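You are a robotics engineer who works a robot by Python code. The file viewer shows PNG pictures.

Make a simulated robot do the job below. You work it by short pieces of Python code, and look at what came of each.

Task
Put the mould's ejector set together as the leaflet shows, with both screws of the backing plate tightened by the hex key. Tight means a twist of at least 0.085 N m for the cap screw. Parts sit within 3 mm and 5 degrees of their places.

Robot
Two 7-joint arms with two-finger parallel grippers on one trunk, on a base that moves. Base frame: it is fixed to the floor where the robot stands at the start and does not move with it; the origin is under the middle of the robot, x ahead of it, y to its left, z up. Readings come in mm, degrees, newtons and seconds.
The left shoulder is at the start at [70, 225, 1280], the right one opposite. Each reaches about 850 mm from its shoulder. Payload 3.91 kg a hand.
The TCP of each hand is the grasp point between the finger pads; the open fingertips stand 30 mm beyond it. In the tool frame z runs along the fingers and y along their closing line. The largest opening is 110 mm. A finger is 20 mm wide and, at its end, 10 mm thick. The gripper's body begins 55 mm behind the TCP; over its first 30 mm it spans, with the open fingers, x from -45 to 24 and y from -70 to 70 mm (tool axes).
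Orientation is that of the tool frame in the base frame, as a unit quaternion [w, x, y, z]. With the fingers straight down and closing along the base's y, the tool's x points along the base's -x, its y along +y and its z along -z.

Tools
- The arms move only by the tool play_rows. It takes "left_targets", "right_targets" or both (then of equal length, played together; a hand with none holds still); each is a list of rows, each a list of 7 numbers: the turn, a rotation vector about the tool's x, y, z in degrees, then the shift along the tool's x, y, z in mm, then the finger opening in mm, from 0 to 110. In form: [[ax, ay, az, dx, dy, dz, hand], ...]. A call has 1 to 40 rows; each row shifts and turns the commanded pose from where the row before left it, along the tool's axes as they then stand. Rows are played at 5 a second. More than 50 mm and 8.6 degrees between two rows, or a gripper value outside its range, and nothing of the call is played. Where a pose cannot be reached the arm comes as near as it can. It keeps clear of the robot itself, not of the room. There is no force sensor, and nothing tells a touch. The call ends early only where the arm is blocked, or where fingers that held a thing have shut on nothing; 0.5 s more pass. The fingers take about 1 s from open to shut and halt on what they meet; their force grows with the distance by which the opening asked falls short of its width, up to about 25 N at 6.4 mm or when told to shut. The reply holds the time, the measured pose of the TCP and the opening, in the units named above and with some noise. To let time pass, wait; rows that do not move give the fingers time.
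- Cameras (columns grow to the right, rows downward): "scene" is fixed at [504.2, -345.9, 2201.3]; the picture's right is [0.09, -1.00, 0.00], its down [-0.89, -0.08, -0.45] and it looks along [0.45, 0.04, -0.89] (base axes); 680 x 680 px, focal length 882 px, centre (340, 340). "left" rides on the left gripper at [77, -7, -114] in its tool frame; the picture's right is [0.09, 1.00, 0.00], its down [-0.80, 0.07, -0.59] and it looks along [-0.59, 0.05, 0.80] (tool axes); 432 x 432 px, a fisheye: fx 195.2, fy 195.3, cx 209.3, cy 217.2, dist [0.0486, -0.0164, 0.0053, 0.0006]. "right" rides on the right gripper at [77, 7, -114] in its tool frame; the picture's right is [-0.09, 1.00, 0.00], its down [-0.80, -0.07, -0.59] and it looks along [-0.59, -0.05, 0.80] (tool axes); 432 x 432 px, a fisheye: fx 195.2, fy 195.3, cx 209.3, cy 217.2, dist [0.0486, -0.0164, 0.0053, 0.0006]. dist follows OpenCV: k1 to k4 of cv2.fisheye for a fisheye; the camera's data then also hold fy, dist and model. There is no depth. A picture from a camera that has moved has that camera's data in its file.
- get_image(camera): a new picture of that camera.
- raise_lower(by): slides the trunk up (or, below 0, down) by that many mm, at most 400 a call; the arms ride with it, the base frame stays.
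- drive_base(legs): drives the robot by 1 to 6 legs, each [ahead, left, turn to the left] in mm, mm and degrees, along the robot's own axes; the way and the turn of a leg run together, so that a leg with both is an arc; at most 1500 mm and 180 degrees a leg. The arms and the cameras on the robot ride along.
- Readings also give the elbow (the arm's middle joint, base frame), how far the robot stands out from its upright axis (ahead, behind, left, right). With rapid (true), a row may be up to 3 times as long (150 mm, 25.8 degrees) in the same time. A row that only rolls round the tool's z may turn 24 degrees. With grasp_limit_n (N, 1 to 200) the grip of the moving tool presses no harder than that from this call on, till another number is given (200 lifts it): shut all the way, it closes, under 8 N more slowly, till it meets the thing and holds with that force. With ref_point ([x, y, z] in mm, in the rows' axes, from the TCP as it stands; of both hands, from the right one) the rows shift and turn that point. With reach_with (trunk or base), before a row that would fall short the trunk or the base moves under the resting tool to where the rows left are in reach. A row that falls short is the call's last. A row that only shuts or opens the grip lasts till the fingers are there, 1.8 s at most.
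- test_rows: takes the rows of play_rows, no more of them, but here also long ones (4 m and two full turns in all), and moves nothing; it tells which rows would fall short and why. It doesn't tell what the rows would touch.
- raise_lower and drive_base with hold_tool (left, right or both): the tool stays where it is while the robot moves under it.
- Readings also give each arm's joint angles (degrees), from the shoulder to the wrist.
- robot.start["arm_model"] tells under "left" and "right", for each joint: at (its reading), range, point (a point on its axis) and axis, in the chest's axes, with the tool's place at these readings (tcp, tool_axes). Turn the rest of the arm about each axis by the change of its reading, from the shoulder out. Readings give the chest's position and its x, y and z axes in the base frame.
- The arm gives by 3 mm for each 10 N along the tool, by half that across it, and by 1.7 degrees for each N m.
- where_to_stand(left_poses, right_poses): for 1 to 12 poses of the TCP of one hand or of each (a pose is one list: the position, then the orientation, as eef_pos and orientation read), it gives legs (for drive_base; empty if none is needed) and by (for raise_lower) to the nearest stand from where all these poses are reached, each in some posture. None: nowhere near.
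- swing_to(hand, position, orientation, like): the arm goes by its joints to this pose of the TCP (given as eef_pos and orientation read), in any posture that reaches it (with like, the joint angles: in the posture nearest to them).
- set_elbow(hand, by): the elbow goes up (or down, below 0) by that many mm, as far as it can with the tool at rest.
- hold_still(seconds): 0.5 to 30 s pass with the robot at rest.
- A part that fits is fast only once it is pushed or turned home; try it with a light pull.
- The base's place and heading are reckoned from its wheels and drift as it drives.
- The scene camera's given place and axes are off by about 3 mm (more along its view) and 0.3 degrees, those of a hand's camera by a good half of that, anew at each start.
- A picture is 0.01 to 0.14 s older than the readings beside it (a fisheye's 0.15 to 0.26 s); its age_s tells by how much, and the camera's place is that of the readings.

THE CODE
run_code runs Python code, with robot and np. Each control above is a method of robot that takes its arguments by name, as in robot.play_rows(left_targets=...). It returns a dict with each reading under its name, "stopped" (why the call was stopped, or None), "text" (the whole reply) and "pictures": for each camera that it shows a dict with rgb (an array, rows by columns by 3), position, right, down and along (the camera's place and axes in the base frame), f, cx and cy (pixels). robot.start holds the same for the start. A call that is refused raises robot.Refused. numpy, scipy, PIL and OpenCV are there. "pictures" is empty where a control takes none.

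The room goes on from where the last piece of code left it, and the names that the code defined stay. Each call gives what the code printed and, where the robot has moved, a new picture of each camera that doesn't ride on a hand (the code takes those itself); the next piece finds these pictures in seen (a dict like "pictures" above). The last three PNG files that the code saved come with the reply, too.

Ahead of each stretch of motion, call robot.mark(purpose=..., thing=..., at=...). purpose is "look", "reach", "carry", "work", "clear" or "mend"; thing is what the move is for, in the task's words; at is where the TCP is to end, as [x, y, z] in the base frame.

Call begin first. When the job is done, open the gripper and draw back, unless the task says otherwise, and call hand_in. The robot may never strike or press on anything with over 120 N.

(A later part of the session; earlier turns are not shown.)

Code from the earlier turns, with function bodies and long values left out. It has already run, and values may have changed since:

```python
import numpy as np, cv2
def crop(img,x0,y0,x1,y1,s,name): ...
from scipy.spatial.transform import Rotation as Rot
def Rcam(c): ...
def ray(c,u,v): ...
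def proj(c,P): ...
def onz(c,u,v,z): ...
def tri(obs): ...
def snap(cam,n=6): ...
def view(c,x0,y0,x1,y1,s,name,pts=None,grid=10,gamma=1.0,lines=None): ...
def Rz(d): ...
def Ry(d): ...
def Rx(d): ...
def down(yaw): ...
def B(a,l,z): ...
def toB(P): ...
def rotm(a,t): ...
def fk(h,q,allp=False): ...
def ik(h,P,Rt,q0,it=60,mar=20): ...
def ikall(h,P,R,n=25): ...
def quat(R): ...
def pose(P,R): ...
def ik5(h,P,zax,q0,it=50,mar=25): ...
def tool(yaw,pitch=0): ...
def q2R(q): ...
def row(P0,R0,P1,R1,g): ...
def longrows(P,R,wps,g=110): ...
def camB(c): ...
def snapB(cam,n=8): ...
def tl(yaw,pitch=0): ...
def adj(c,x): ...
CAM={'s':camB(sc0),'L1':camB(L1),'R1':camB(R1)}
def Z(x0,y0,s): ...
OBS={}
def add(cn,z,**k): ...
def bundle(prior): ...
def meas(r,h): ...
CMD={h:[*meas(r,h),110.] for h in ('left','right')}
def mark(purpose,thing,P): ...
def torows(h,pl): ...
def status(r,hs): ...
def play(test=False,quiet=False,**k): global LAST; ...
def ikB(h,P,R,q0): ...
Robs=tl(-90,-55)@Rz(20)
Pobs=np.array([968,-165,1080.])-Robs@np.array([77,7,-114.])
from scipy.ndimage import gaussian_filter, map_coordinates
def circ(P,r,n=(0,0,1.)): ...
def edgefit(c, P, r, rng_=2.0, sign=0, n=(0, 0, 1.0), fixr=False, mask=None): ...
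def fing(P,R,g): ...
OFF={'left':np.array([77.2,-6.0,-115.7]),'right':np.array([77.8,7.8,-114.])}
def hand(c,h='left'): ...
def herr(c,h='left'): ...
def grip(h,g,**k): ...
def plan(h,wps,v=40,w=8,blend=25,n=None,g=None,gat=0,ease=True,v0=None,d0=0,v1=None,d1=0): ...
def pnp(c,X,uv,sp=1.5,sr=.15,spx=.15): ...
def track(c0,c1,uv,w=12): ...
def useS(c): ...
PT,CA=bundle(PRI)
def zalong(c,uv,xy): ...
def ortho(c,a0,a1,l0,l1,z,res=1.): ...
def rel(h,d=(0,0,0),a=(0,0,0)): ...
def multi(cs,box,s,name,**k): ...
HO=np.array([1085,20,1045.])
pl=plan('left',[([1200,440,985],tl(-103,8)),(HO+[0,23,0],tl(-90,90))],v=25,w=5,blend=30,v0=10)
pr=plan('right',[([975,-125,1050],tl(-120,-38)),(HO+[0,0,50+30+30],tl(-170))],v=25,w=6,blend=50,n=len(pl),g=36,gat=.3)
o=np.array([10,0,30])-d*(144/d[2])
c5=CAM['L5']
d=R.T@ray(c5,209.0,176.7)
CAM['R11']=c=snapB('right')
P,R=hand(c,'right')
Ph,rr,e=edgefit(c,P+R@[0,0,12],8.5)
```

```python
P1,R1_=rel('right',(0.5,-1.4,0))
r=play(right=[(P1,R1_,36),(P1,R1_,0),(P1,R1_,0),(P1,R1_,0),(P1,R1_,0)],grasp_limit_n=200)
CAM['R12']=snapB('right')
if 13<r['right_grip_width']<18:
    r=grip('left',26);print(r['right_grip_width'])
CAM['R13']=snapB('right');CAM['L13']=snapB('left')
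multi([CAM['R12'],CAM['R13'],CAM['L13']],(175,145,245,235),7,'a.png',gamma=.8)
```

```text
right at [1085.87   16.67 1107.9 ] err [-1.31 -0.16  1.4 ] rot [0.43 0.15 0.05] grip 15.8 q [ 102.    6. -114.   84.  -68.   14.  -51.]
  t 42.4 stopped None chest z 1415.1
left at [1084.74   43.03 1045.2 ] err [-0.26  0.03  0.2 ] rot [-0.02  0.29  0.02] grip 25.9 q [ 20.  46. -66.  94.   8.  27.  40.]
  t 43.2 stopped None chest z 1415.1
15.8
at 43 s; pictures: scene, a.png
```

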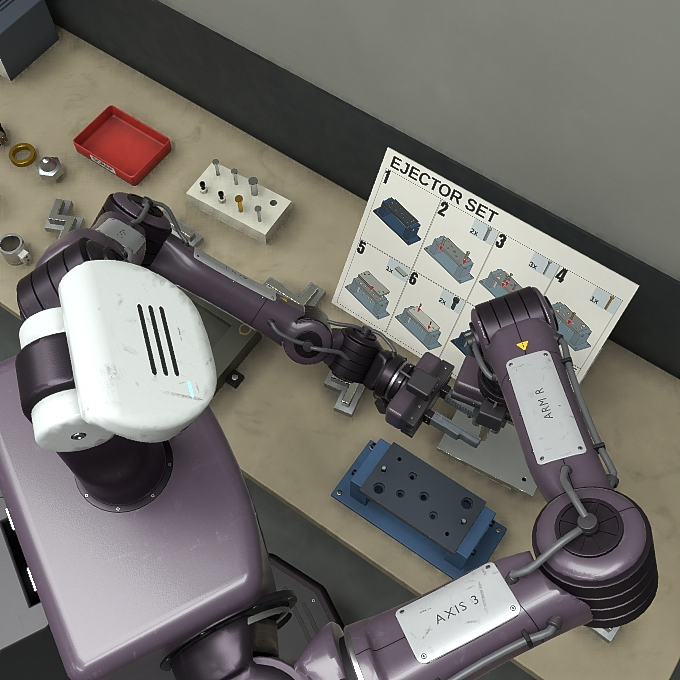

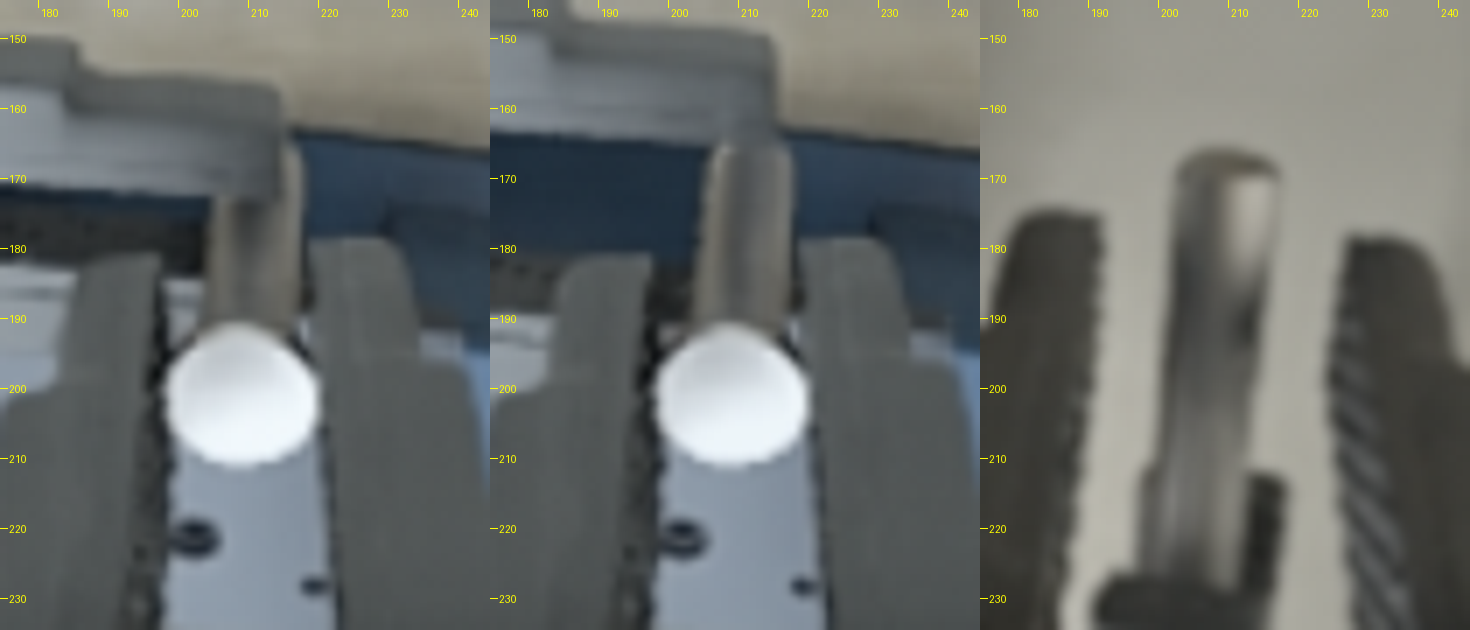

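```python
mark('carry','first return pin to its hole in the retainer plate',PT['hR2']+[0,0,31])
pl=plan('left',[(CMD['left'][0]+[0,60,0],None),([1012,135,1100],None)],v=25,blend=30)
pr=plan('right',[(CMD['right'][0]+[-2,-22,0],None),([1009,-11.8,1056],None)],v=14,blend=12)
r=play(left=pl,right=pr)
CAM['R14']=snapB('right');CAM['L14']=snapB('left');herr(CAM['R14'],'right')
view(CAM['R14'],90,110,270,245,7,'a.png',gamma=.7);view(CAM['L14'],160,20,260,150,8,'b.png',gamma=.7)
```

```text
left at [1011.69  134.98 1098.8 ] err [-0.31 -0.02 -1.2 ] rot [-0.03  0.11  0.07] grip 25.9 q [  6.  67. -65. 118.  17.  25.  38.]
right at [1007.59  -12.11 1056.6 ] err [-1.41 -0.31  0.6 ] rot [0.43 0.15 0.05] grip 15.8 q [  98.   19. -118.  101.  -64.    3.  -48.]
  t 45.6 stopped None chest z 1415.8
 hand(cam) [1004.03  -11.36 1057.8 ] minus cmd [-4.97  0.44  1.8 ] rot [0.22 0.16 0.24]
at 46 s; pictures: scene, a.png, b.png
```

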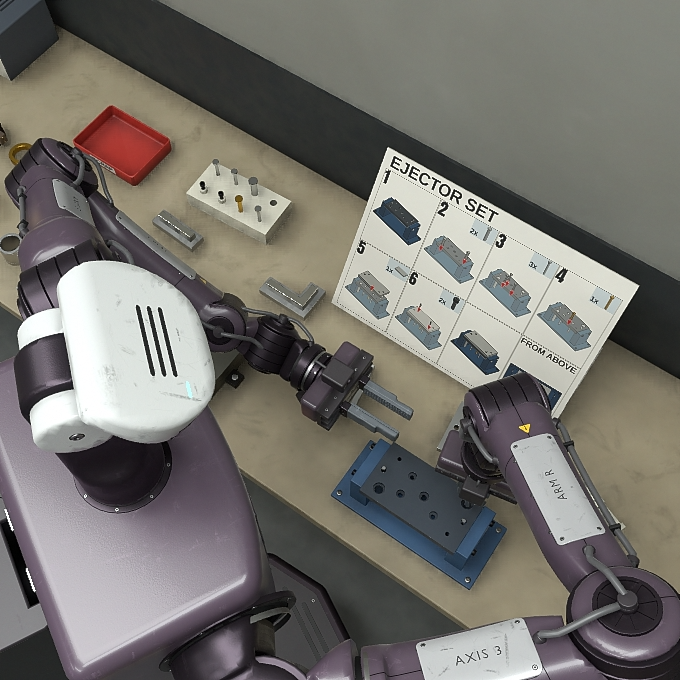

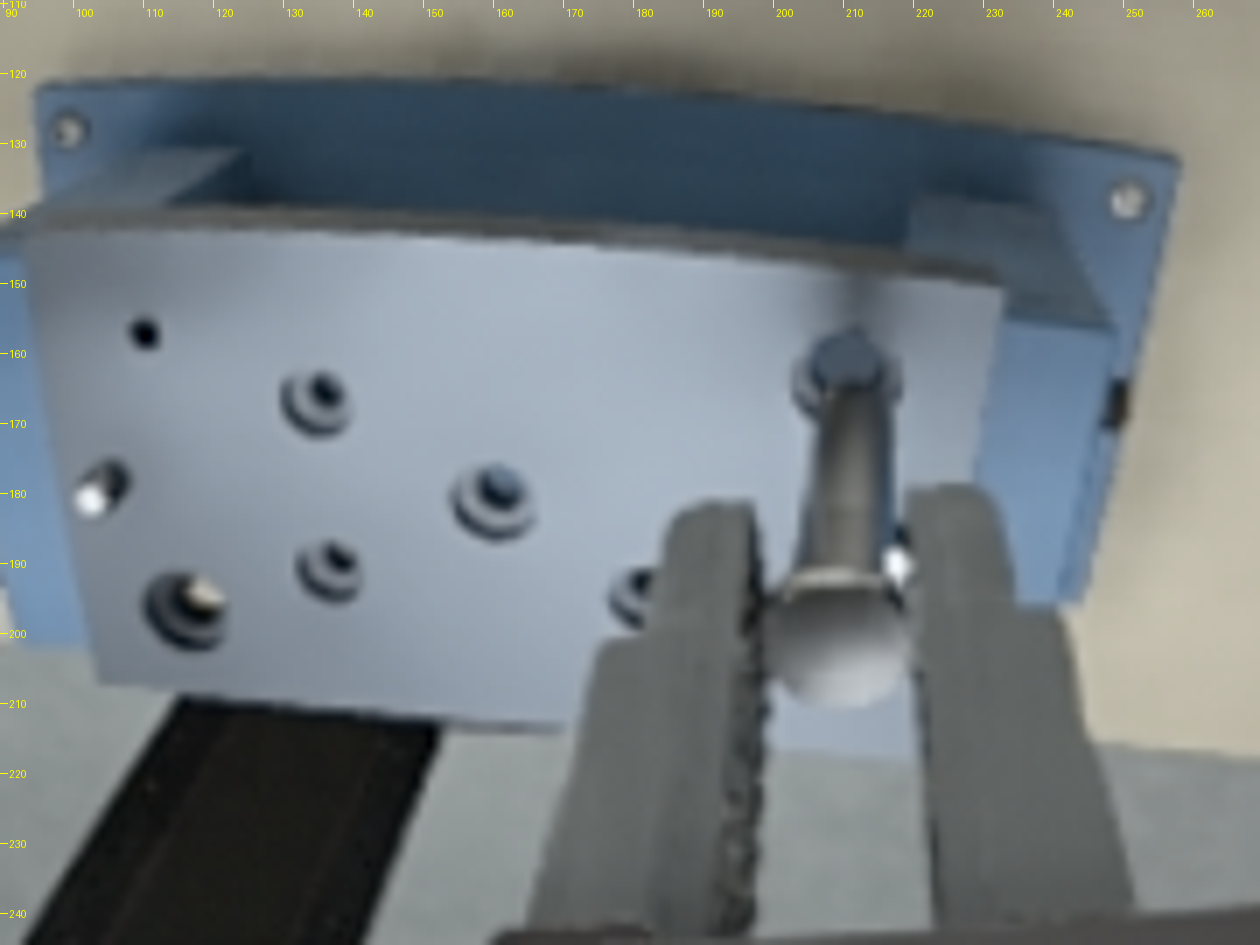

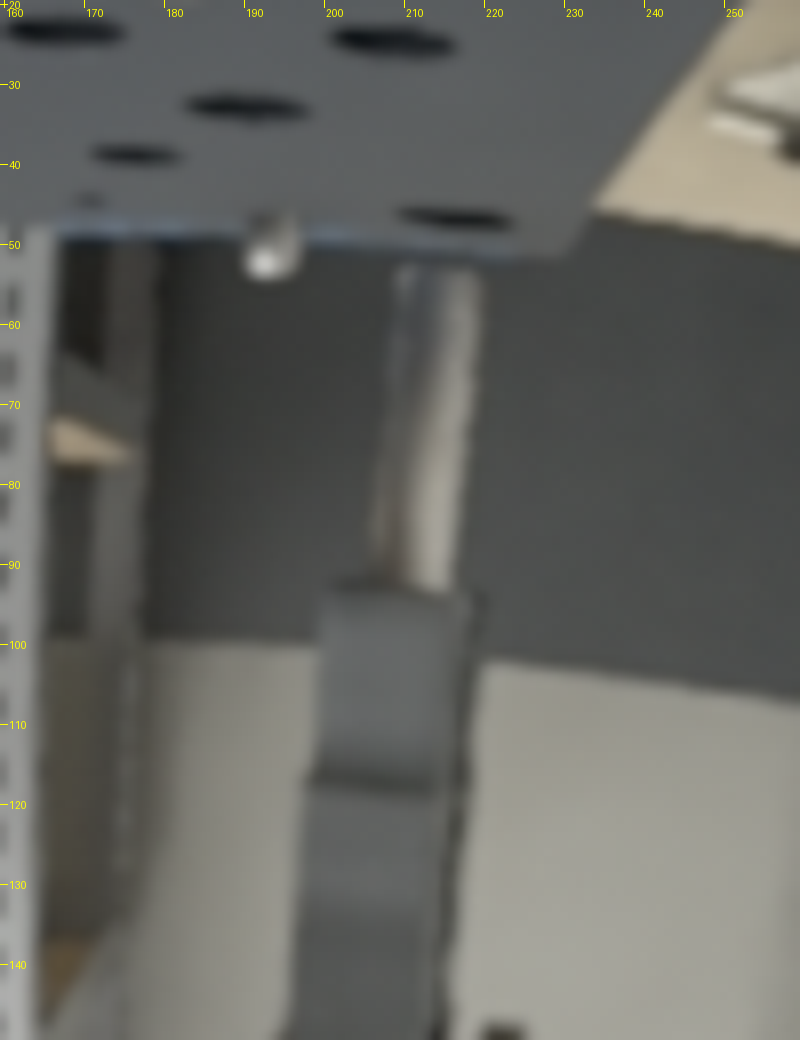

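```python
ZR=968.4
HR=dict(hR1=9.2,hR2=9.2,hE1=6.8,hE2=6.8,hE3=6.8,hB=7.6,hS1=2.8,hS2=2.8)
HP={}
for n in HR:
    P,rr,e=edgefit(CA['s'],onz(CA['s'],*OBS[n]['s'],ZR),HR[n],rng_=1.5,sign=1);HP[n]=P;print(n,P,round(rr,2),round(e,2),P-PT[n])
c0=np.mean([HP[n] for n in ('hR1','hR2','hS1','hS2')],0);ux=(HP['hR1']-HP['hR2']+HP['hS1']-HP['hS2']);print(c0,np.degrees(np.arctan2(ux[1],ux[0])))
cs=[onz(CA['s'],*OBS[n]['s'],ZR) for n in ('cFR','cBR','cBL','cFL')];ux=cs[2]+cs[3]-cs[0]-cs[1];angR=np.degrees(np.arctan2(ux[1],ux[0]));print(cs,np.mean(cs,0),angR,np.linalg.norm(ux)/2)
for n in HP: print(n,(HP[n]-c0)@Rz(angR))
z=Z(90,110,7);ob=dict(hS1=z(145,334),hE1=z(315,405),hE2=z(328,573),hB=z(493,506),hR1=z(184,614),hR2=z(847,384))
cR,e=pnp(CAM['R14'],np.array([HP[n] for n in ob]),np.array(list(ob.values())),sp=3);print(e,cR['position']-CAM['R14']['position'])
view(cR,100,145,230,210,11,'a.png',lines=[np.vstack([proj(cR,circ(HP[n],HR[n]))]*2) for n in HP],gamma=.7)
view(CAM['L14'],110,0,280,120,8,'b.png',gamma=.7,pts=proj(CAM['L14'],list(HP.values())))
```

```text
hR1 [955.71 105.6  968.4 ] 8.77 0.17 [ 0.02  0.04 -0.18]
hR2 [1007.56  -11.96  968.4 ] 8.8 0.06 [ 0.17 -0.13 -0.01]
hE1 [997.82  74.77 968.4 ] 6.54 0.09 [-0.56 -0.11 -0.02]
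hE2 [965.7  75.1 968.4] 6.47 0.09 [-0.39 -0.24 -0.47]
hE3 [964.99  18.92 968.4 ] 6.54 0.09 [ 0.05 -0.25 -0.33]
hB [981.44  44.74 968.4 ] 7.4 0.07 [-0.22 -0.29 -0.19]
hS1 [1009.66  104.38  968.4 ] 2.78 0.05 [-0.2  -0.4   0.06]
hS2 [953.1  -11.06 968.4 ] 2.88 0.05 [ 0.12 -0.29 -0.25]
[981.51  46.74 968.4 ] 88.84009745558106
[array([934.91, -32.72, 968.4 ]), array([1024.  ,  -34.08,  968.4 ]), array([1027.68,  126.27,  968.4 ]), array([937.89, 128.06, 968.4 ])] [981.12  46.88 968.4 ] 88.81045477637092 160.59951296323928
hR1 [58.31 27.01  0.  ]
hR2 [-58.14 -27.26   0.  ]
hE1 [ 28.36 -15.72   0.  ]
hE2 [28.02 16.39  0.  ]
hE3 [-28.16  15.94   0.  ]
hB [-2.    0.03  0.  ]
hS1 [ 58.21 -26.95   0.  ]
hS2 [-58.37  27.2    0.  ]
0.1640006224600023 [ 1.95  0.72 -0.71]
at 46 s; pictures: a.png, b.png
```

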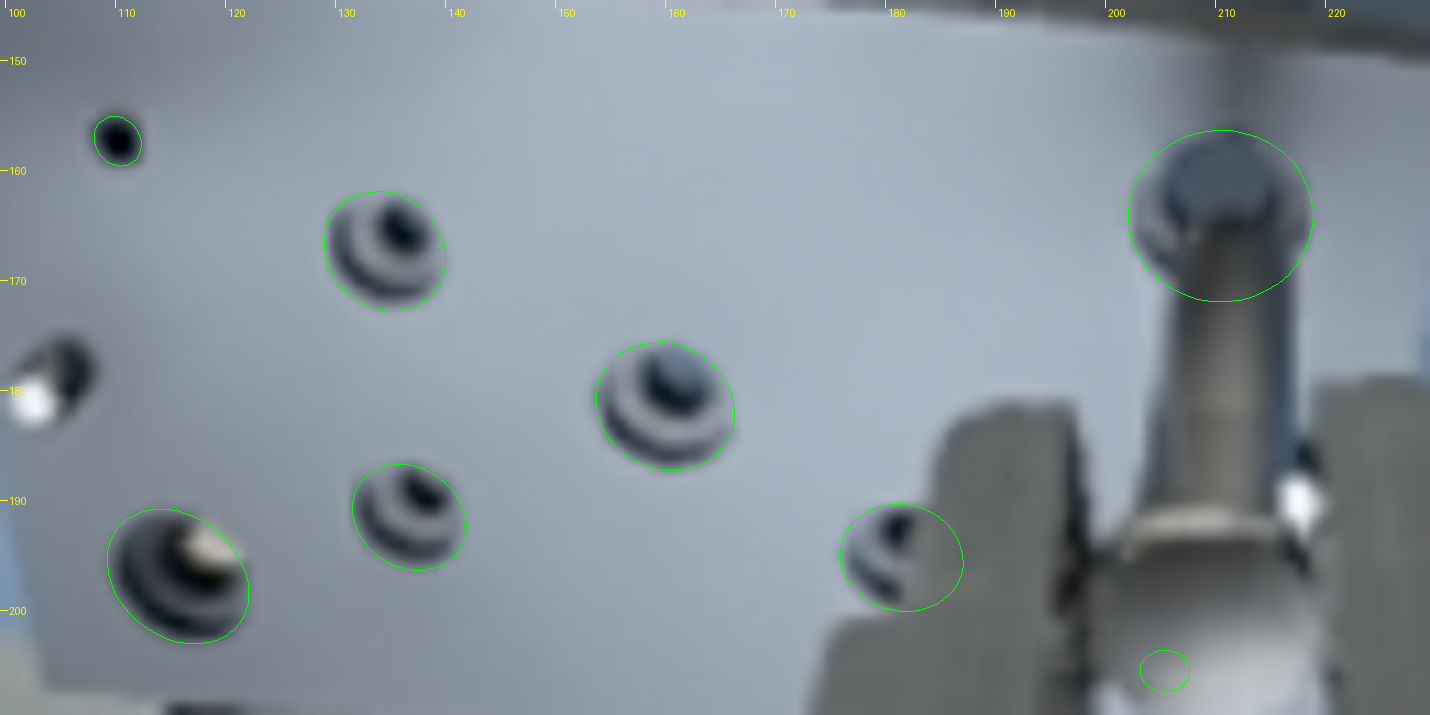

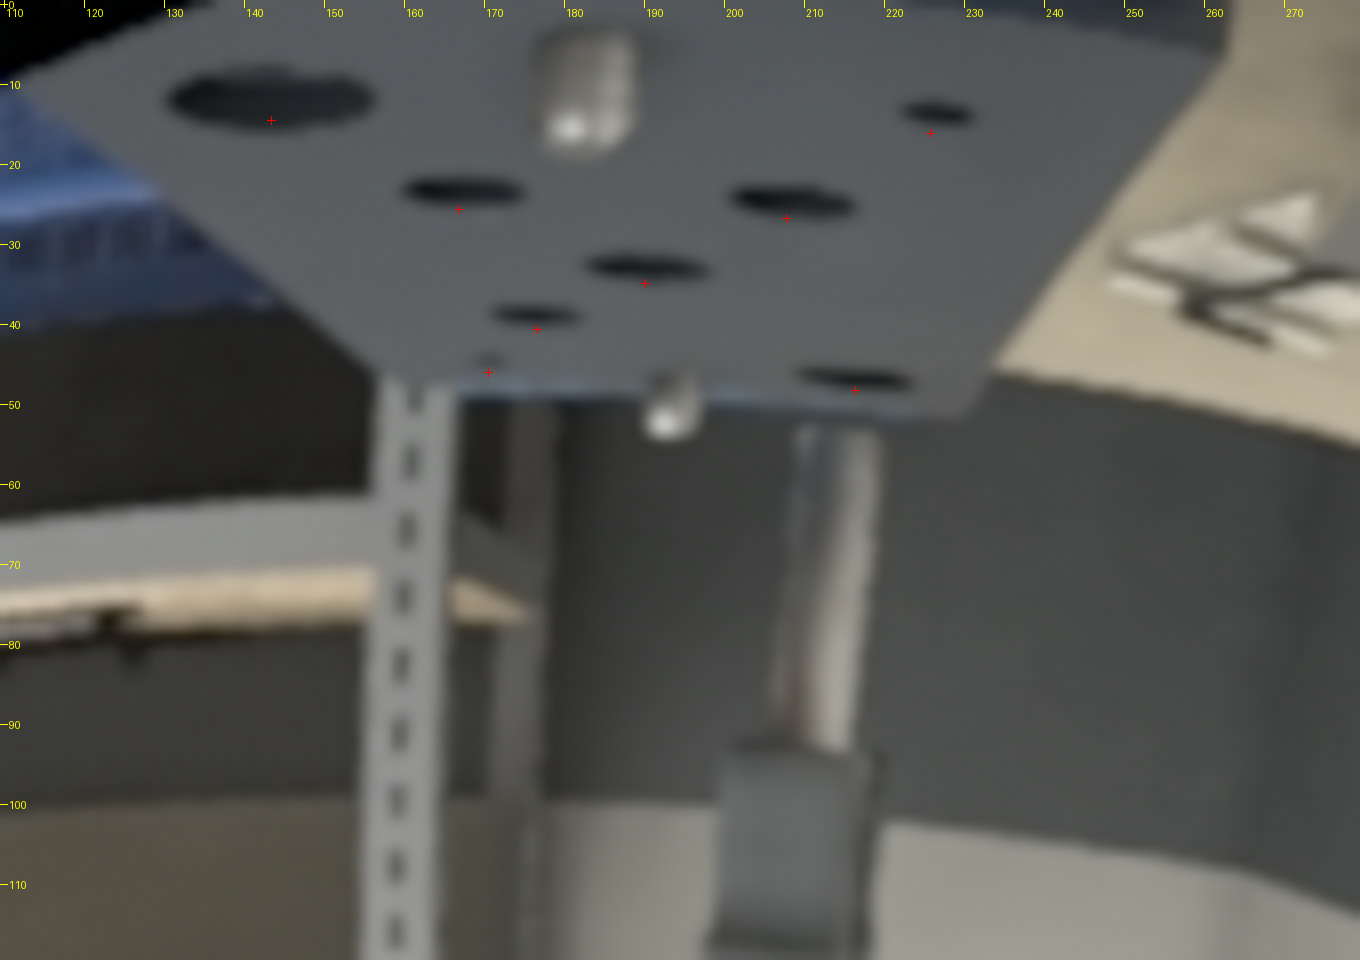

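```python
RC=np.array([981.4,46.8,ZR]);angR=88.83
def RET(u,v,z=0): return RC+Rz(angR)@np.array([u,v,z],float)
HD=dict(hR1=(58,27),hR2=(-58,-27),hE1=(28,-16),hE2=(28,16),hE3=(-28,16),hB=(-2,0),hS1=(58,-27),hS2=(-58,27))
HP={n:RET(*p) for n,p in HD.items()};HR=dict(hR1=8.8,hR2=8.8,hE1=6.5,hE2=6.5,hE3=6.5,hB=7.4,hS1=2.8,hS2=2.8)
def regist(c,ob,**k):
    c2,e=pnp(c,np.array([HP[n] for n in ob]),np.array(list(ob.values())),sp=3,**k);print('  reg rms',round(e,2),'shift',c2['position']-c['position']);return c2
cR=regist(CAM['R14'],ob)
z=Z(110,0,8);cL=regist(CAM['L14'],dict(hR1=z(270,99),hS1=z(938,113),hE2=z(464,191),hE1=z(793,202),hB=z(647,267),hE3=z(536,315),hR2=z(855,379),hS2=z(490,361)))
def plane(c,p,q):
    n=np.cross(ray(c,*p),ray(c,*q));n/=np.linalg.norm(n);return n,n@c['position']
def axis_at(pls,z): return np.r_[np.linalg.solve([p[0][:2] for p in pls],[p[1]-p[0][2]*z for p in pls]),z]
pls=[plane(cR,(211.3,170),(210.4,188)),plane(cL,(214,55),(211.1,90))]
for zz in (975,1025): print(axis_at(pls,zz)-HP['hR2'])
print('tip',zalong(cL,(214.2,52.8),HP['hR2'][:2]),'fingertip',zalong(cL,(208,92.6),HP['hR2'][:2]+[0,15]),'hand',hand(cR,'right')[0])
print('shaft width',np.linalg.norm(zalong(cL,(208.7,55),HP['hR2'][:2])-zalong(cL,(219.4,55.7),HP['hR2'][:2])))
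print(edgefit(cR,HP['hR2']-[0,0,5],6.2,sign=1,mask=lambda D:abs(D[:,1])>.6),edgefit(CA['s'],HP['hR1']-[0,0,5],6.2,sign=1,rng_=1.2),edgefit(cR,HP['hB']-[0,0,5],4,sign=1,rng_=1.2),edgefit(cR,HP['hE1']-[0,0,5],3.2,sign=1,rng_=1.2))
```

```text
reg rms 0.12 shift [ 1.45  0.75 -1.51]
  reg rms 0.08 shift [-0.54 -1.89  1.37]
[-2.04 -1.2   6.6 ]
[-1.27 -0.08 56.6 ]
tip [1005.2   -11.75  976.27] fingertip [1002.49    3.27 1026.95] hand [1005.56  -10.82 1056.24]
shaft width 12.58735246746064
(array([1008.22,  -11.78,  963.4 ]), np.float64(6.321320970985788), np.float64(0.07609384416095162)) (array([954.95, 105.47, 963.4 ]), np.float64(6.469021304374799), np.float64(0.10817644111383198)) (array([981.95,  44.69, 963.4 ]), np.float64(4.199866178915369), np.float64(0.10304241774215228)) (array([998.36,  74.18, 963.4 ]), np.float64(3.0608889428095276), np.float64(0.09321774438901878))
at 46 s; pictures: none, as the robot has not moved
```

```python
def patch(c,P,w,res=.5):
    g=np.arange(-w,w+1e-6,res);A,L=np.meshgrid(g,g,indexing='ij');uv=proj(c,np.stack([A+P[0],L+P[1],0*A+P[2]],-1))
    if 'gray' not in c: c['gray']=c['img'].mean(2)
    return map_coordinates(c['gray'],[uv[...,1],uv[...,0]],order=1)
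def ncc(a,b): a=a-a.mean();b=b-b.mean();return (a*b).sum()/np.sqrt((a*a).sum()*(b*b).sum()+1e-9)
from scipy.optimize import minimize
def match(cref,c,P,w,srch=6):
    T=patch(cref,P,w);I=patch(c,P,w+srch);m=cv2.matchTemplate(I.astype(np.float32),T.astype(np.float32),cv2.TM_CCOEFF_NORMED)
    i,j=np.unravel_index(m.argmax(),m.shape);x0=np.array([i,j])*.5-srch
    s=minimize(lambda x:-ncc(T,patch(c,P+[x[0],x[1],0],w)),x0,method='Nelder-Mead',options=dict(xatol=.01,fatol=1e-6,initial_simplex=[x0,x0+[.3,0],x0+[0,.3]]))
    return proj(c,P+[*s.x,0]),-s.fun
def regtrack(cref,c,names,thr=.85,LM=None,srch=6):
    LM=LM or HP;c2=c
    for it in range(2):
        res={n:match(cref,c2,LM[n],HR.get(n,6)+2.5,srch if it==0 else 2) for n in names};ob={n:v[0] for n,v in res.items() if v[1]>thr}
        c2,e=pnp(c,np.array([LM[n] for n in ob]),np.array(list(ob.values())),sp=3)
    print('  track',{n:round(float(v[1]),2) for n,v in res.items()},'rms',round(e,2),'shift',c2['position']-c['position']);return c2
def incam(c,P): return Rcam(c)@(P-c['position'])
def fromcam(c,q): return Rcam(c).T@q+c['position']
def pinlines(c,tip,rad,L=45,ax=(0,0,1)):
    ax=np.array(ax,float);s=np.cross(ax,tip-c['position']);s/=np.linalg.norm(s);t=np.linspace(0,L,8)[:,None]
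    return [proj(c,tip+k*rad*s+t*ax) for k in (1,-1)]+[np.vstack([proj(c,circ(tip,rad))]*2)]
def about(h,pt,rv,shift):
    M=Rot.from_rotvec(rv).as_matrix();return (pt+M@(CMD[h][0]-pt)+shift,M@CMD[h][1])
tip=axis_at(pls,976.3);ax=axis_at(pls,1026)-tip;ax/=np.linalg.norm(ax);tipc=incam(cR,tip)
cRref,cLref=cR,cL
r=play(right=plan('right',[about('right',tip,np.cross(ax,[0,0,1]),HP['hR2']+[0,0,0]-tip)],v=3))
cR=regtrack(cRref,snapB('right'),['hS1','hE1','hE2','hB','hR1']);cL=regtrack(cLref,dict(snapB('left'),**{k:cLref[k] for k in ('position','right','down','along')}),['hS1','hE1','hE2','hB','hR1','hE3'])
tip=fromcam(cR,tipc);print('tip-hole',tip-HP['hR2'])
view(cR,195,150,230,200,16,'a.png',lines=pinlines(cR,HP['hR2'],6,25)[:2],gamma=.7);view(cL,195,35,235,100,14,'b.png',lines=pinlines(cL,HP['hR2'],6)[:2],gamma=.7)
```

```text
right at [1007.63  -11.97 1049.2 ] err [-2.17  0.44  1.05] rot [-0.03  0.1   0.16] grip 15.8 q [  98.   19. -119.  101.  -61.    2.  -48.]
  t 46.8 stopped None chest z 1415.9
  track {'hS1': 0.99, 'hE1': 0.99, 'hE2': 0.98, 'hB': 0.98, 'hR1': 0.96} rms 0.1 shift [-0.57 -0.47 -0.13]
  track {'hS1': 0.99, 'hE1': 0.99, 'hE2': 0.99, 'hB': 0.99, 'hR1': 0.98, 'hE3': 0.98} rms 0.05 shift [ 0.69 -0.02  0.39]
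tip-hole [-1.13 -1.06  2.17]
at 47 s; pictures: scene, a.png, b.png
```

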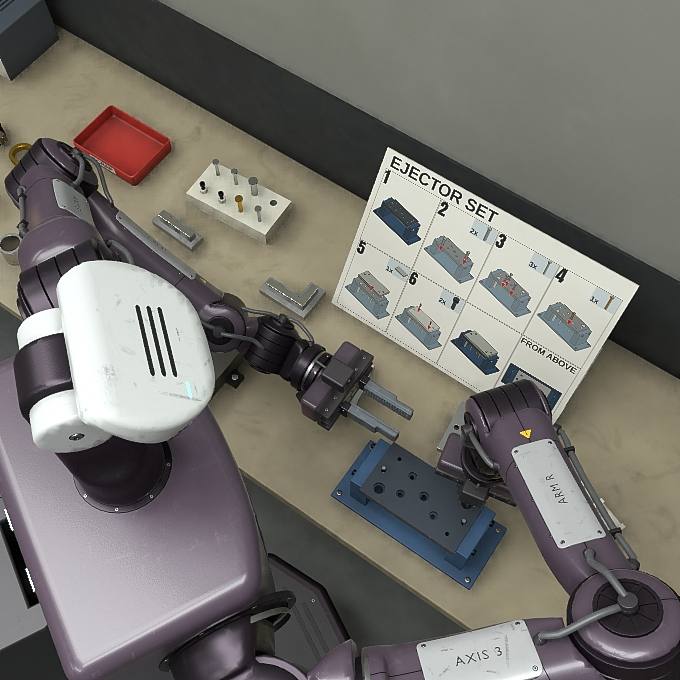

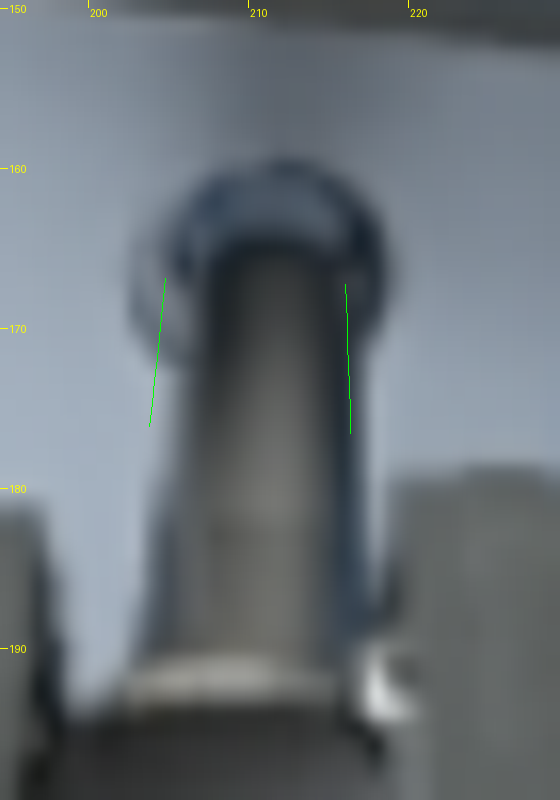

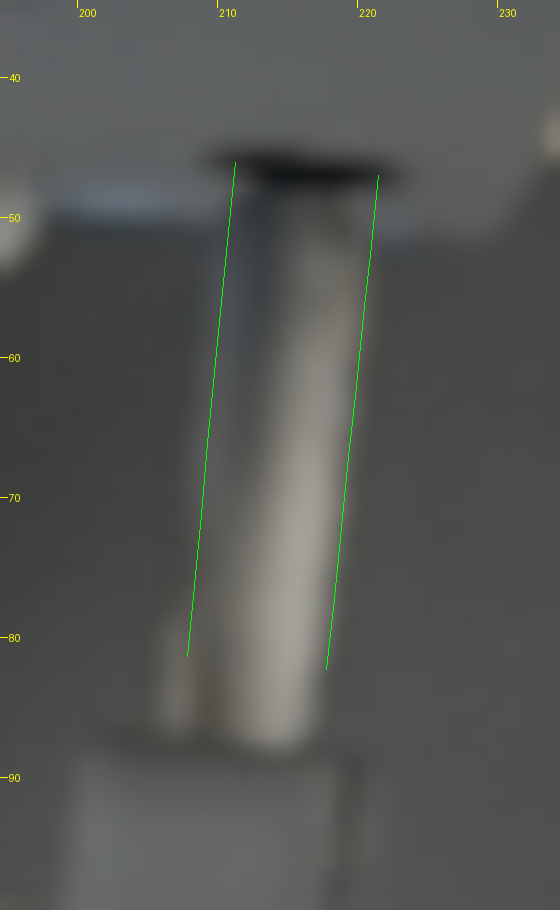

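```python
def shift(h,d,v=4,**k): return play(**{h:plan(h,[(CMD[h][0]+np.array(d,float),None)],v=v,**k)})
def keep(c,ref): return dict(c,**{k:ref[k] for k in ('position','right','down','along')})
r=shift('right',[1.0,1.05,-5.5],v=3)
cR=regtrack(cRref,snapB('right'),['hS1','hE1','hE2','hB','hR1']);cL=regtrack(cLref,keep(snapB('left'),cLref),['hS1','hE1','hE2','hB','hR1','hE3'])
tip=fromcam(cR,tipc);print('tip-hole',tip-HP['hR2'])
view(cR,195,150,230,200,16,'a.png',lines=pinlines(cR,HP['hR2'],6,25)[:2],gamma=.7);view(cL,195,35,235,100,14,'b.png',lines=pinlines(cL,HP['hR2'],6)[:2],gamma=.7)
```

```text
right at [1009.88  -10.47 1043.1 ] err [-0.92  0.89  0.45] rot [-0.03  0.1   0.16] grip 15.8 q [  97.   19. -119.  100.  -61.    2.  -48.]
  t 48.0 stopped None chest z 1415.9
  track {'hS1': 0.99, 'hE1': 0.96, 'hE2': 0.99, 'hB': 0.97, 'hR1': 0.94} rms 0.06 shift [ 0.13  0.8  -0.01]
  track {'hS1': 1.0, 'hE1': 1.0, 'hE2': 1.0, 'hB': 1.0, 'hR1': 1.0, 'hE3': 1.0} rms 0.04 shift [ 0.1  -0.12 -0.08]
tip-hole [-0.29 -0.47 -5.18]
at 48 s; pictures: scene, a.png, b.png
```

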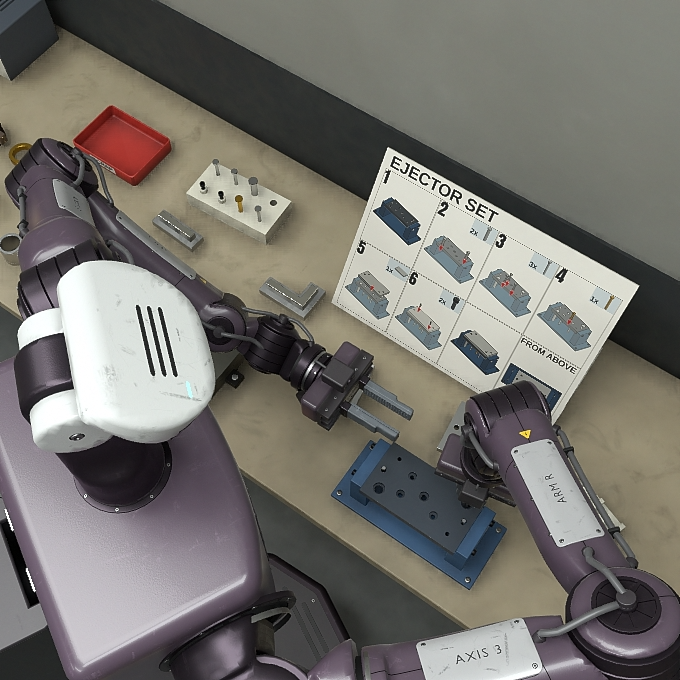

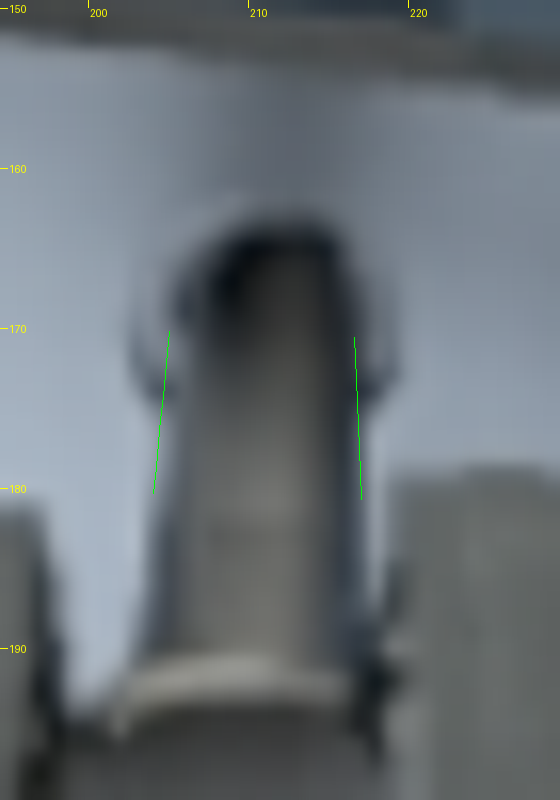

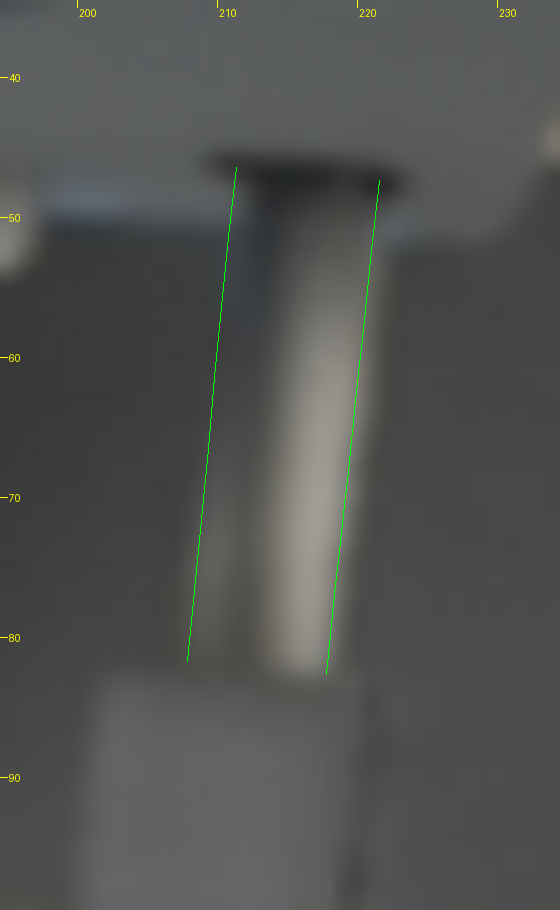

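```python
cprev=cR
r=shift('right',[0.0,.35,-6],v=3)
cR=regtrack(cprev,snapB('right'),['hS1','hE1','hE2','hB','hR1'])
tip=fromcam(cR,tipc);print('tip-hole',tip-HP['hR2'],hand(cR,'right')[0])
multi([cprev,cR],(185,150,235,220),12,'a.png',gamma=.7)
```

```text
right at [1009.74  -12.04 1037.1 ] err [-1.06 -1.03  0.45] rot [ 0.16 -0.07  0.05] grip 15.8 q [  96.   19. -120.  100.  -60.    2.  -49.]
  t 49.1 stopped None chest z 1415.9
  track {'hS1': 1.0, 'hE1': 0.95, 'hE2': 0.99, 'hB': 0.97, 'hR1': 0.97} rms 0.08 shift [-1.14  0.55 -2.89]
tip-hole [ -0.5    0.6  -11.34] [1005.59  -10.5  1037.03]
at 49 s; pictures: scene, a.png
```

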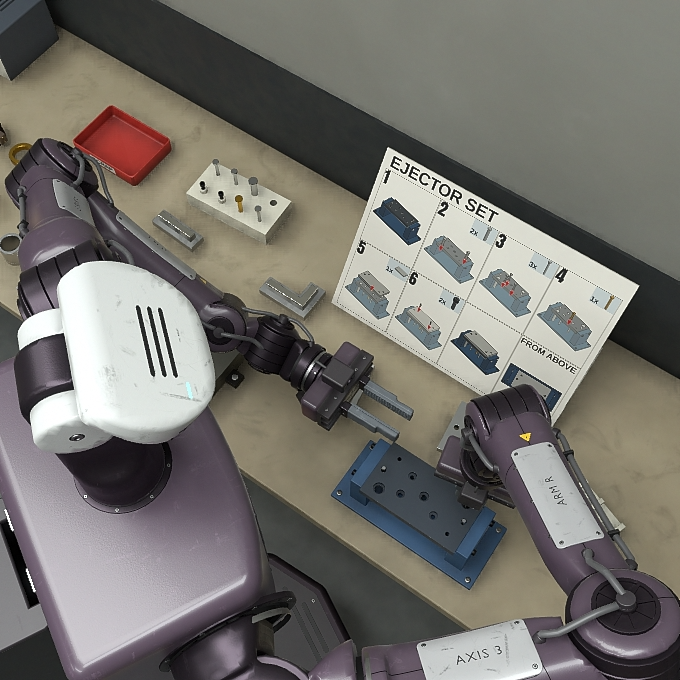

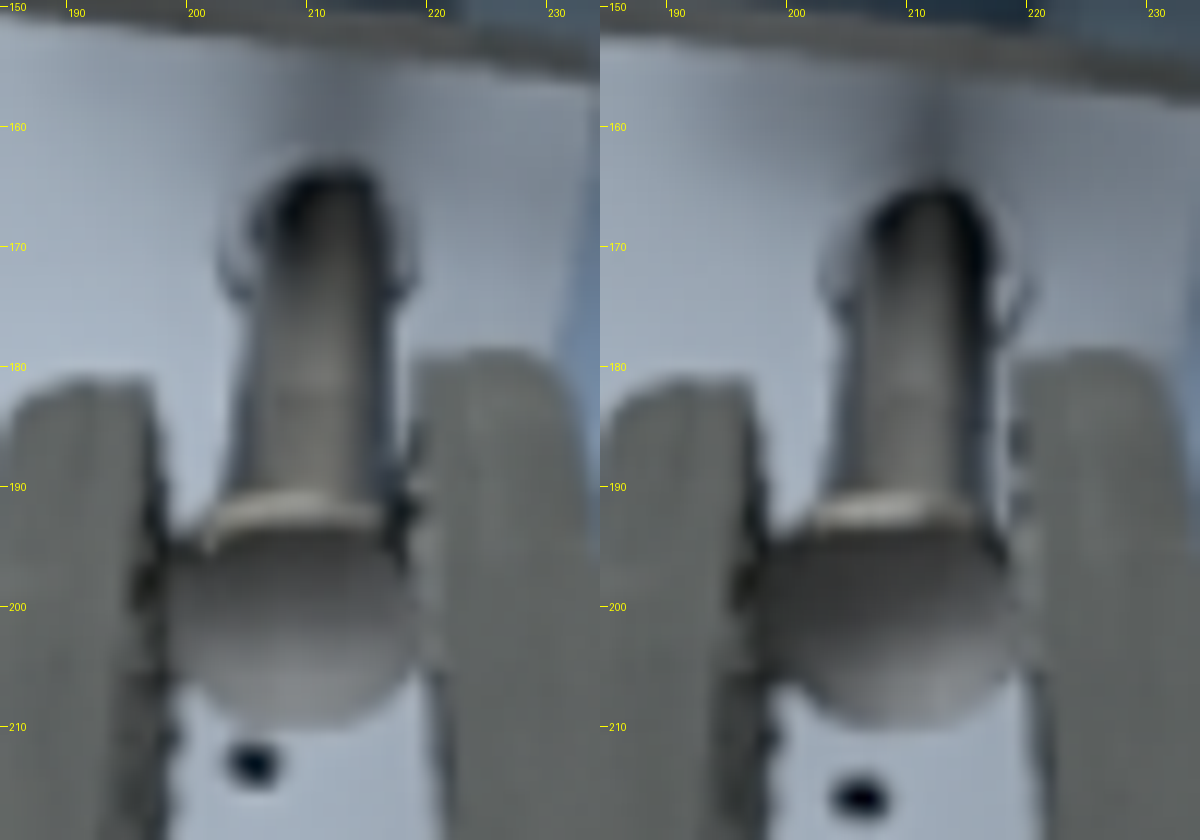

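```python
r=shift('right',[0.2,-.3,-36.5],v=10)
c1=snapB('right')
mark('clear','first return pin',CMD['right'][0]+[0,0,30])
r=grip('right',26)
c2=snapB('right');c3=snapB('left')
multi([c1,c2],(170,155,250,225),8,'a.png',gamma=.7);view(c3,185,30,245,80,12,'b.png',gamma=.7)
```

```text
right at [1009.72  -12.63 1001.6 ] err [-1.28 -1.32  1.45] rot [ 0.01 -0.01  0.16] grip 15.8 q [  92.   17. -122.   96.  -57.   -1.  -51.]
  t 50.5 stopped None chest z 1416.0
right at [1009.06  -10.24 1001.4 ] err [-1.94  1.07  1.25] rot [0.08 0.14 0.16] grip 25.8 q [  92.   17. -122.   96.  -57.   -1.  -51.]
  t 51.7 stopped None chest z 1415.9
at 52 s; pictures: scene, a.png, b.png
```

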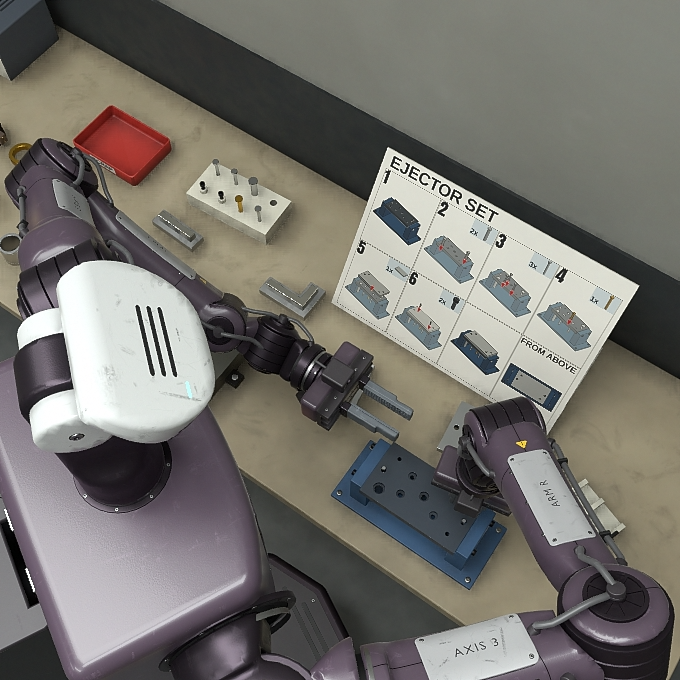

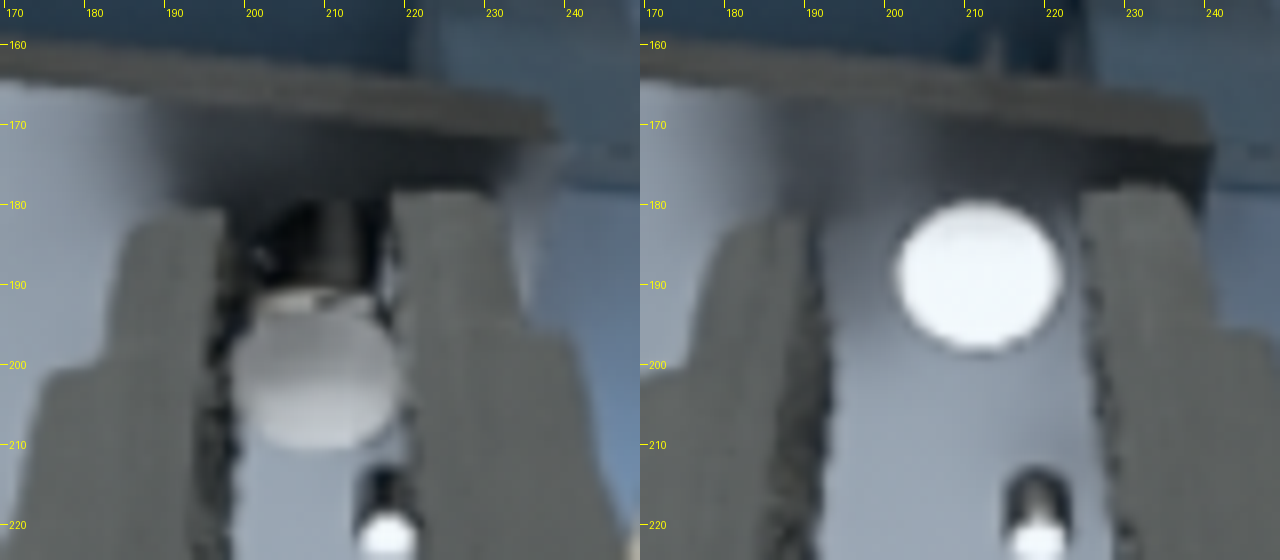

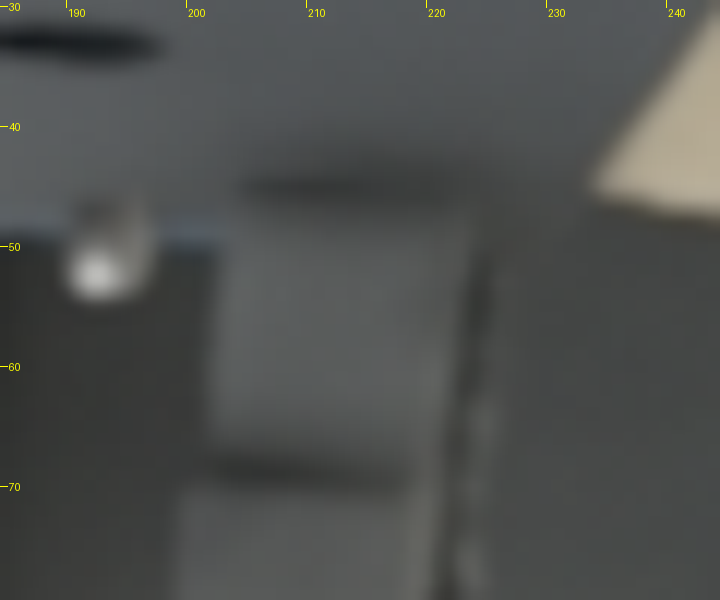

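```python
mark('reach','second return pin in the rack',PT['r1']+[0,0,12])
EL=np.array([-2.5,-.6,.3])
tg=PT['r1']-EL
pl=plan('left',[(tg+[-15,-25,95],tl(-90)),(tg+[0,0,42],tl(-90))],v=45,w=8,blend=30,g=32,v1=12)
pr=plan('right',[(CMD['right'][0]+[0,0,35],None),([955,-112,1020],Rot.from_rotvec(Rot.from_matrix(Robs@CMD['right'][1].T).as_rotvec()*.75).as_matrix()@CMD['right'][1]),(Pobs,Robs)],v=25,blend=20,n=len(pl))
t=play(test=True,left=pl,right=pr);print(t,len(pl))
print([(p+R@[0,0,30]).round() for p,R,_ in pr[::2]])
assert 'every row' in t
r=play(left=pl,right=pr)
cl_=snapB('left');herr(cl_);cO=snapB('right')
view(cl_,100,0,320,240,4.5,'a.png',pts=proj(cl_,[PT[n] for n in ('e1','e2','r1','s1','s2','br','e3')]));view(cO,160,10,300,130,8,'b.png',gamma=.7,pts=proj(cO,list(HP.values())))
```

```text
every row is in reach 16
[array([1011.,  -11.,  979.]), array([1005.,  -22., 1003.]), array([ 995.,  -39., 1001.]), array([ 984.,  -55., 1000.]), array([973., -71., 999.]), array([960., -87., 994.]), array([948., -90., 972.]), array([937., -88., 945.])]
left at [1310.53  594.97  993.5 ] err [ 1.35  0.31 -0.32] rot [-0.55  0.19 -0.09] grip 31.6 q [ 35.  68. -38.  50. -77. -13.   0.]
right at [ 932.98 -112.35  957.8 ] err [-2.11 -0.6   0.5 ] rot [0.02 0.08 0.05] grip 25.8 q [  78.   41. -130.   73.  -28.   58. -144.]
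  t 55.9 stopped None chest z 1415.8
 hand(cam) [1308.05  595.98  993.12] minus cmd [-1.13  1.32 -0.69] rot [-0.33  0.2   0.05]
at 56 s; pictures: scene, a.png, b.png
```

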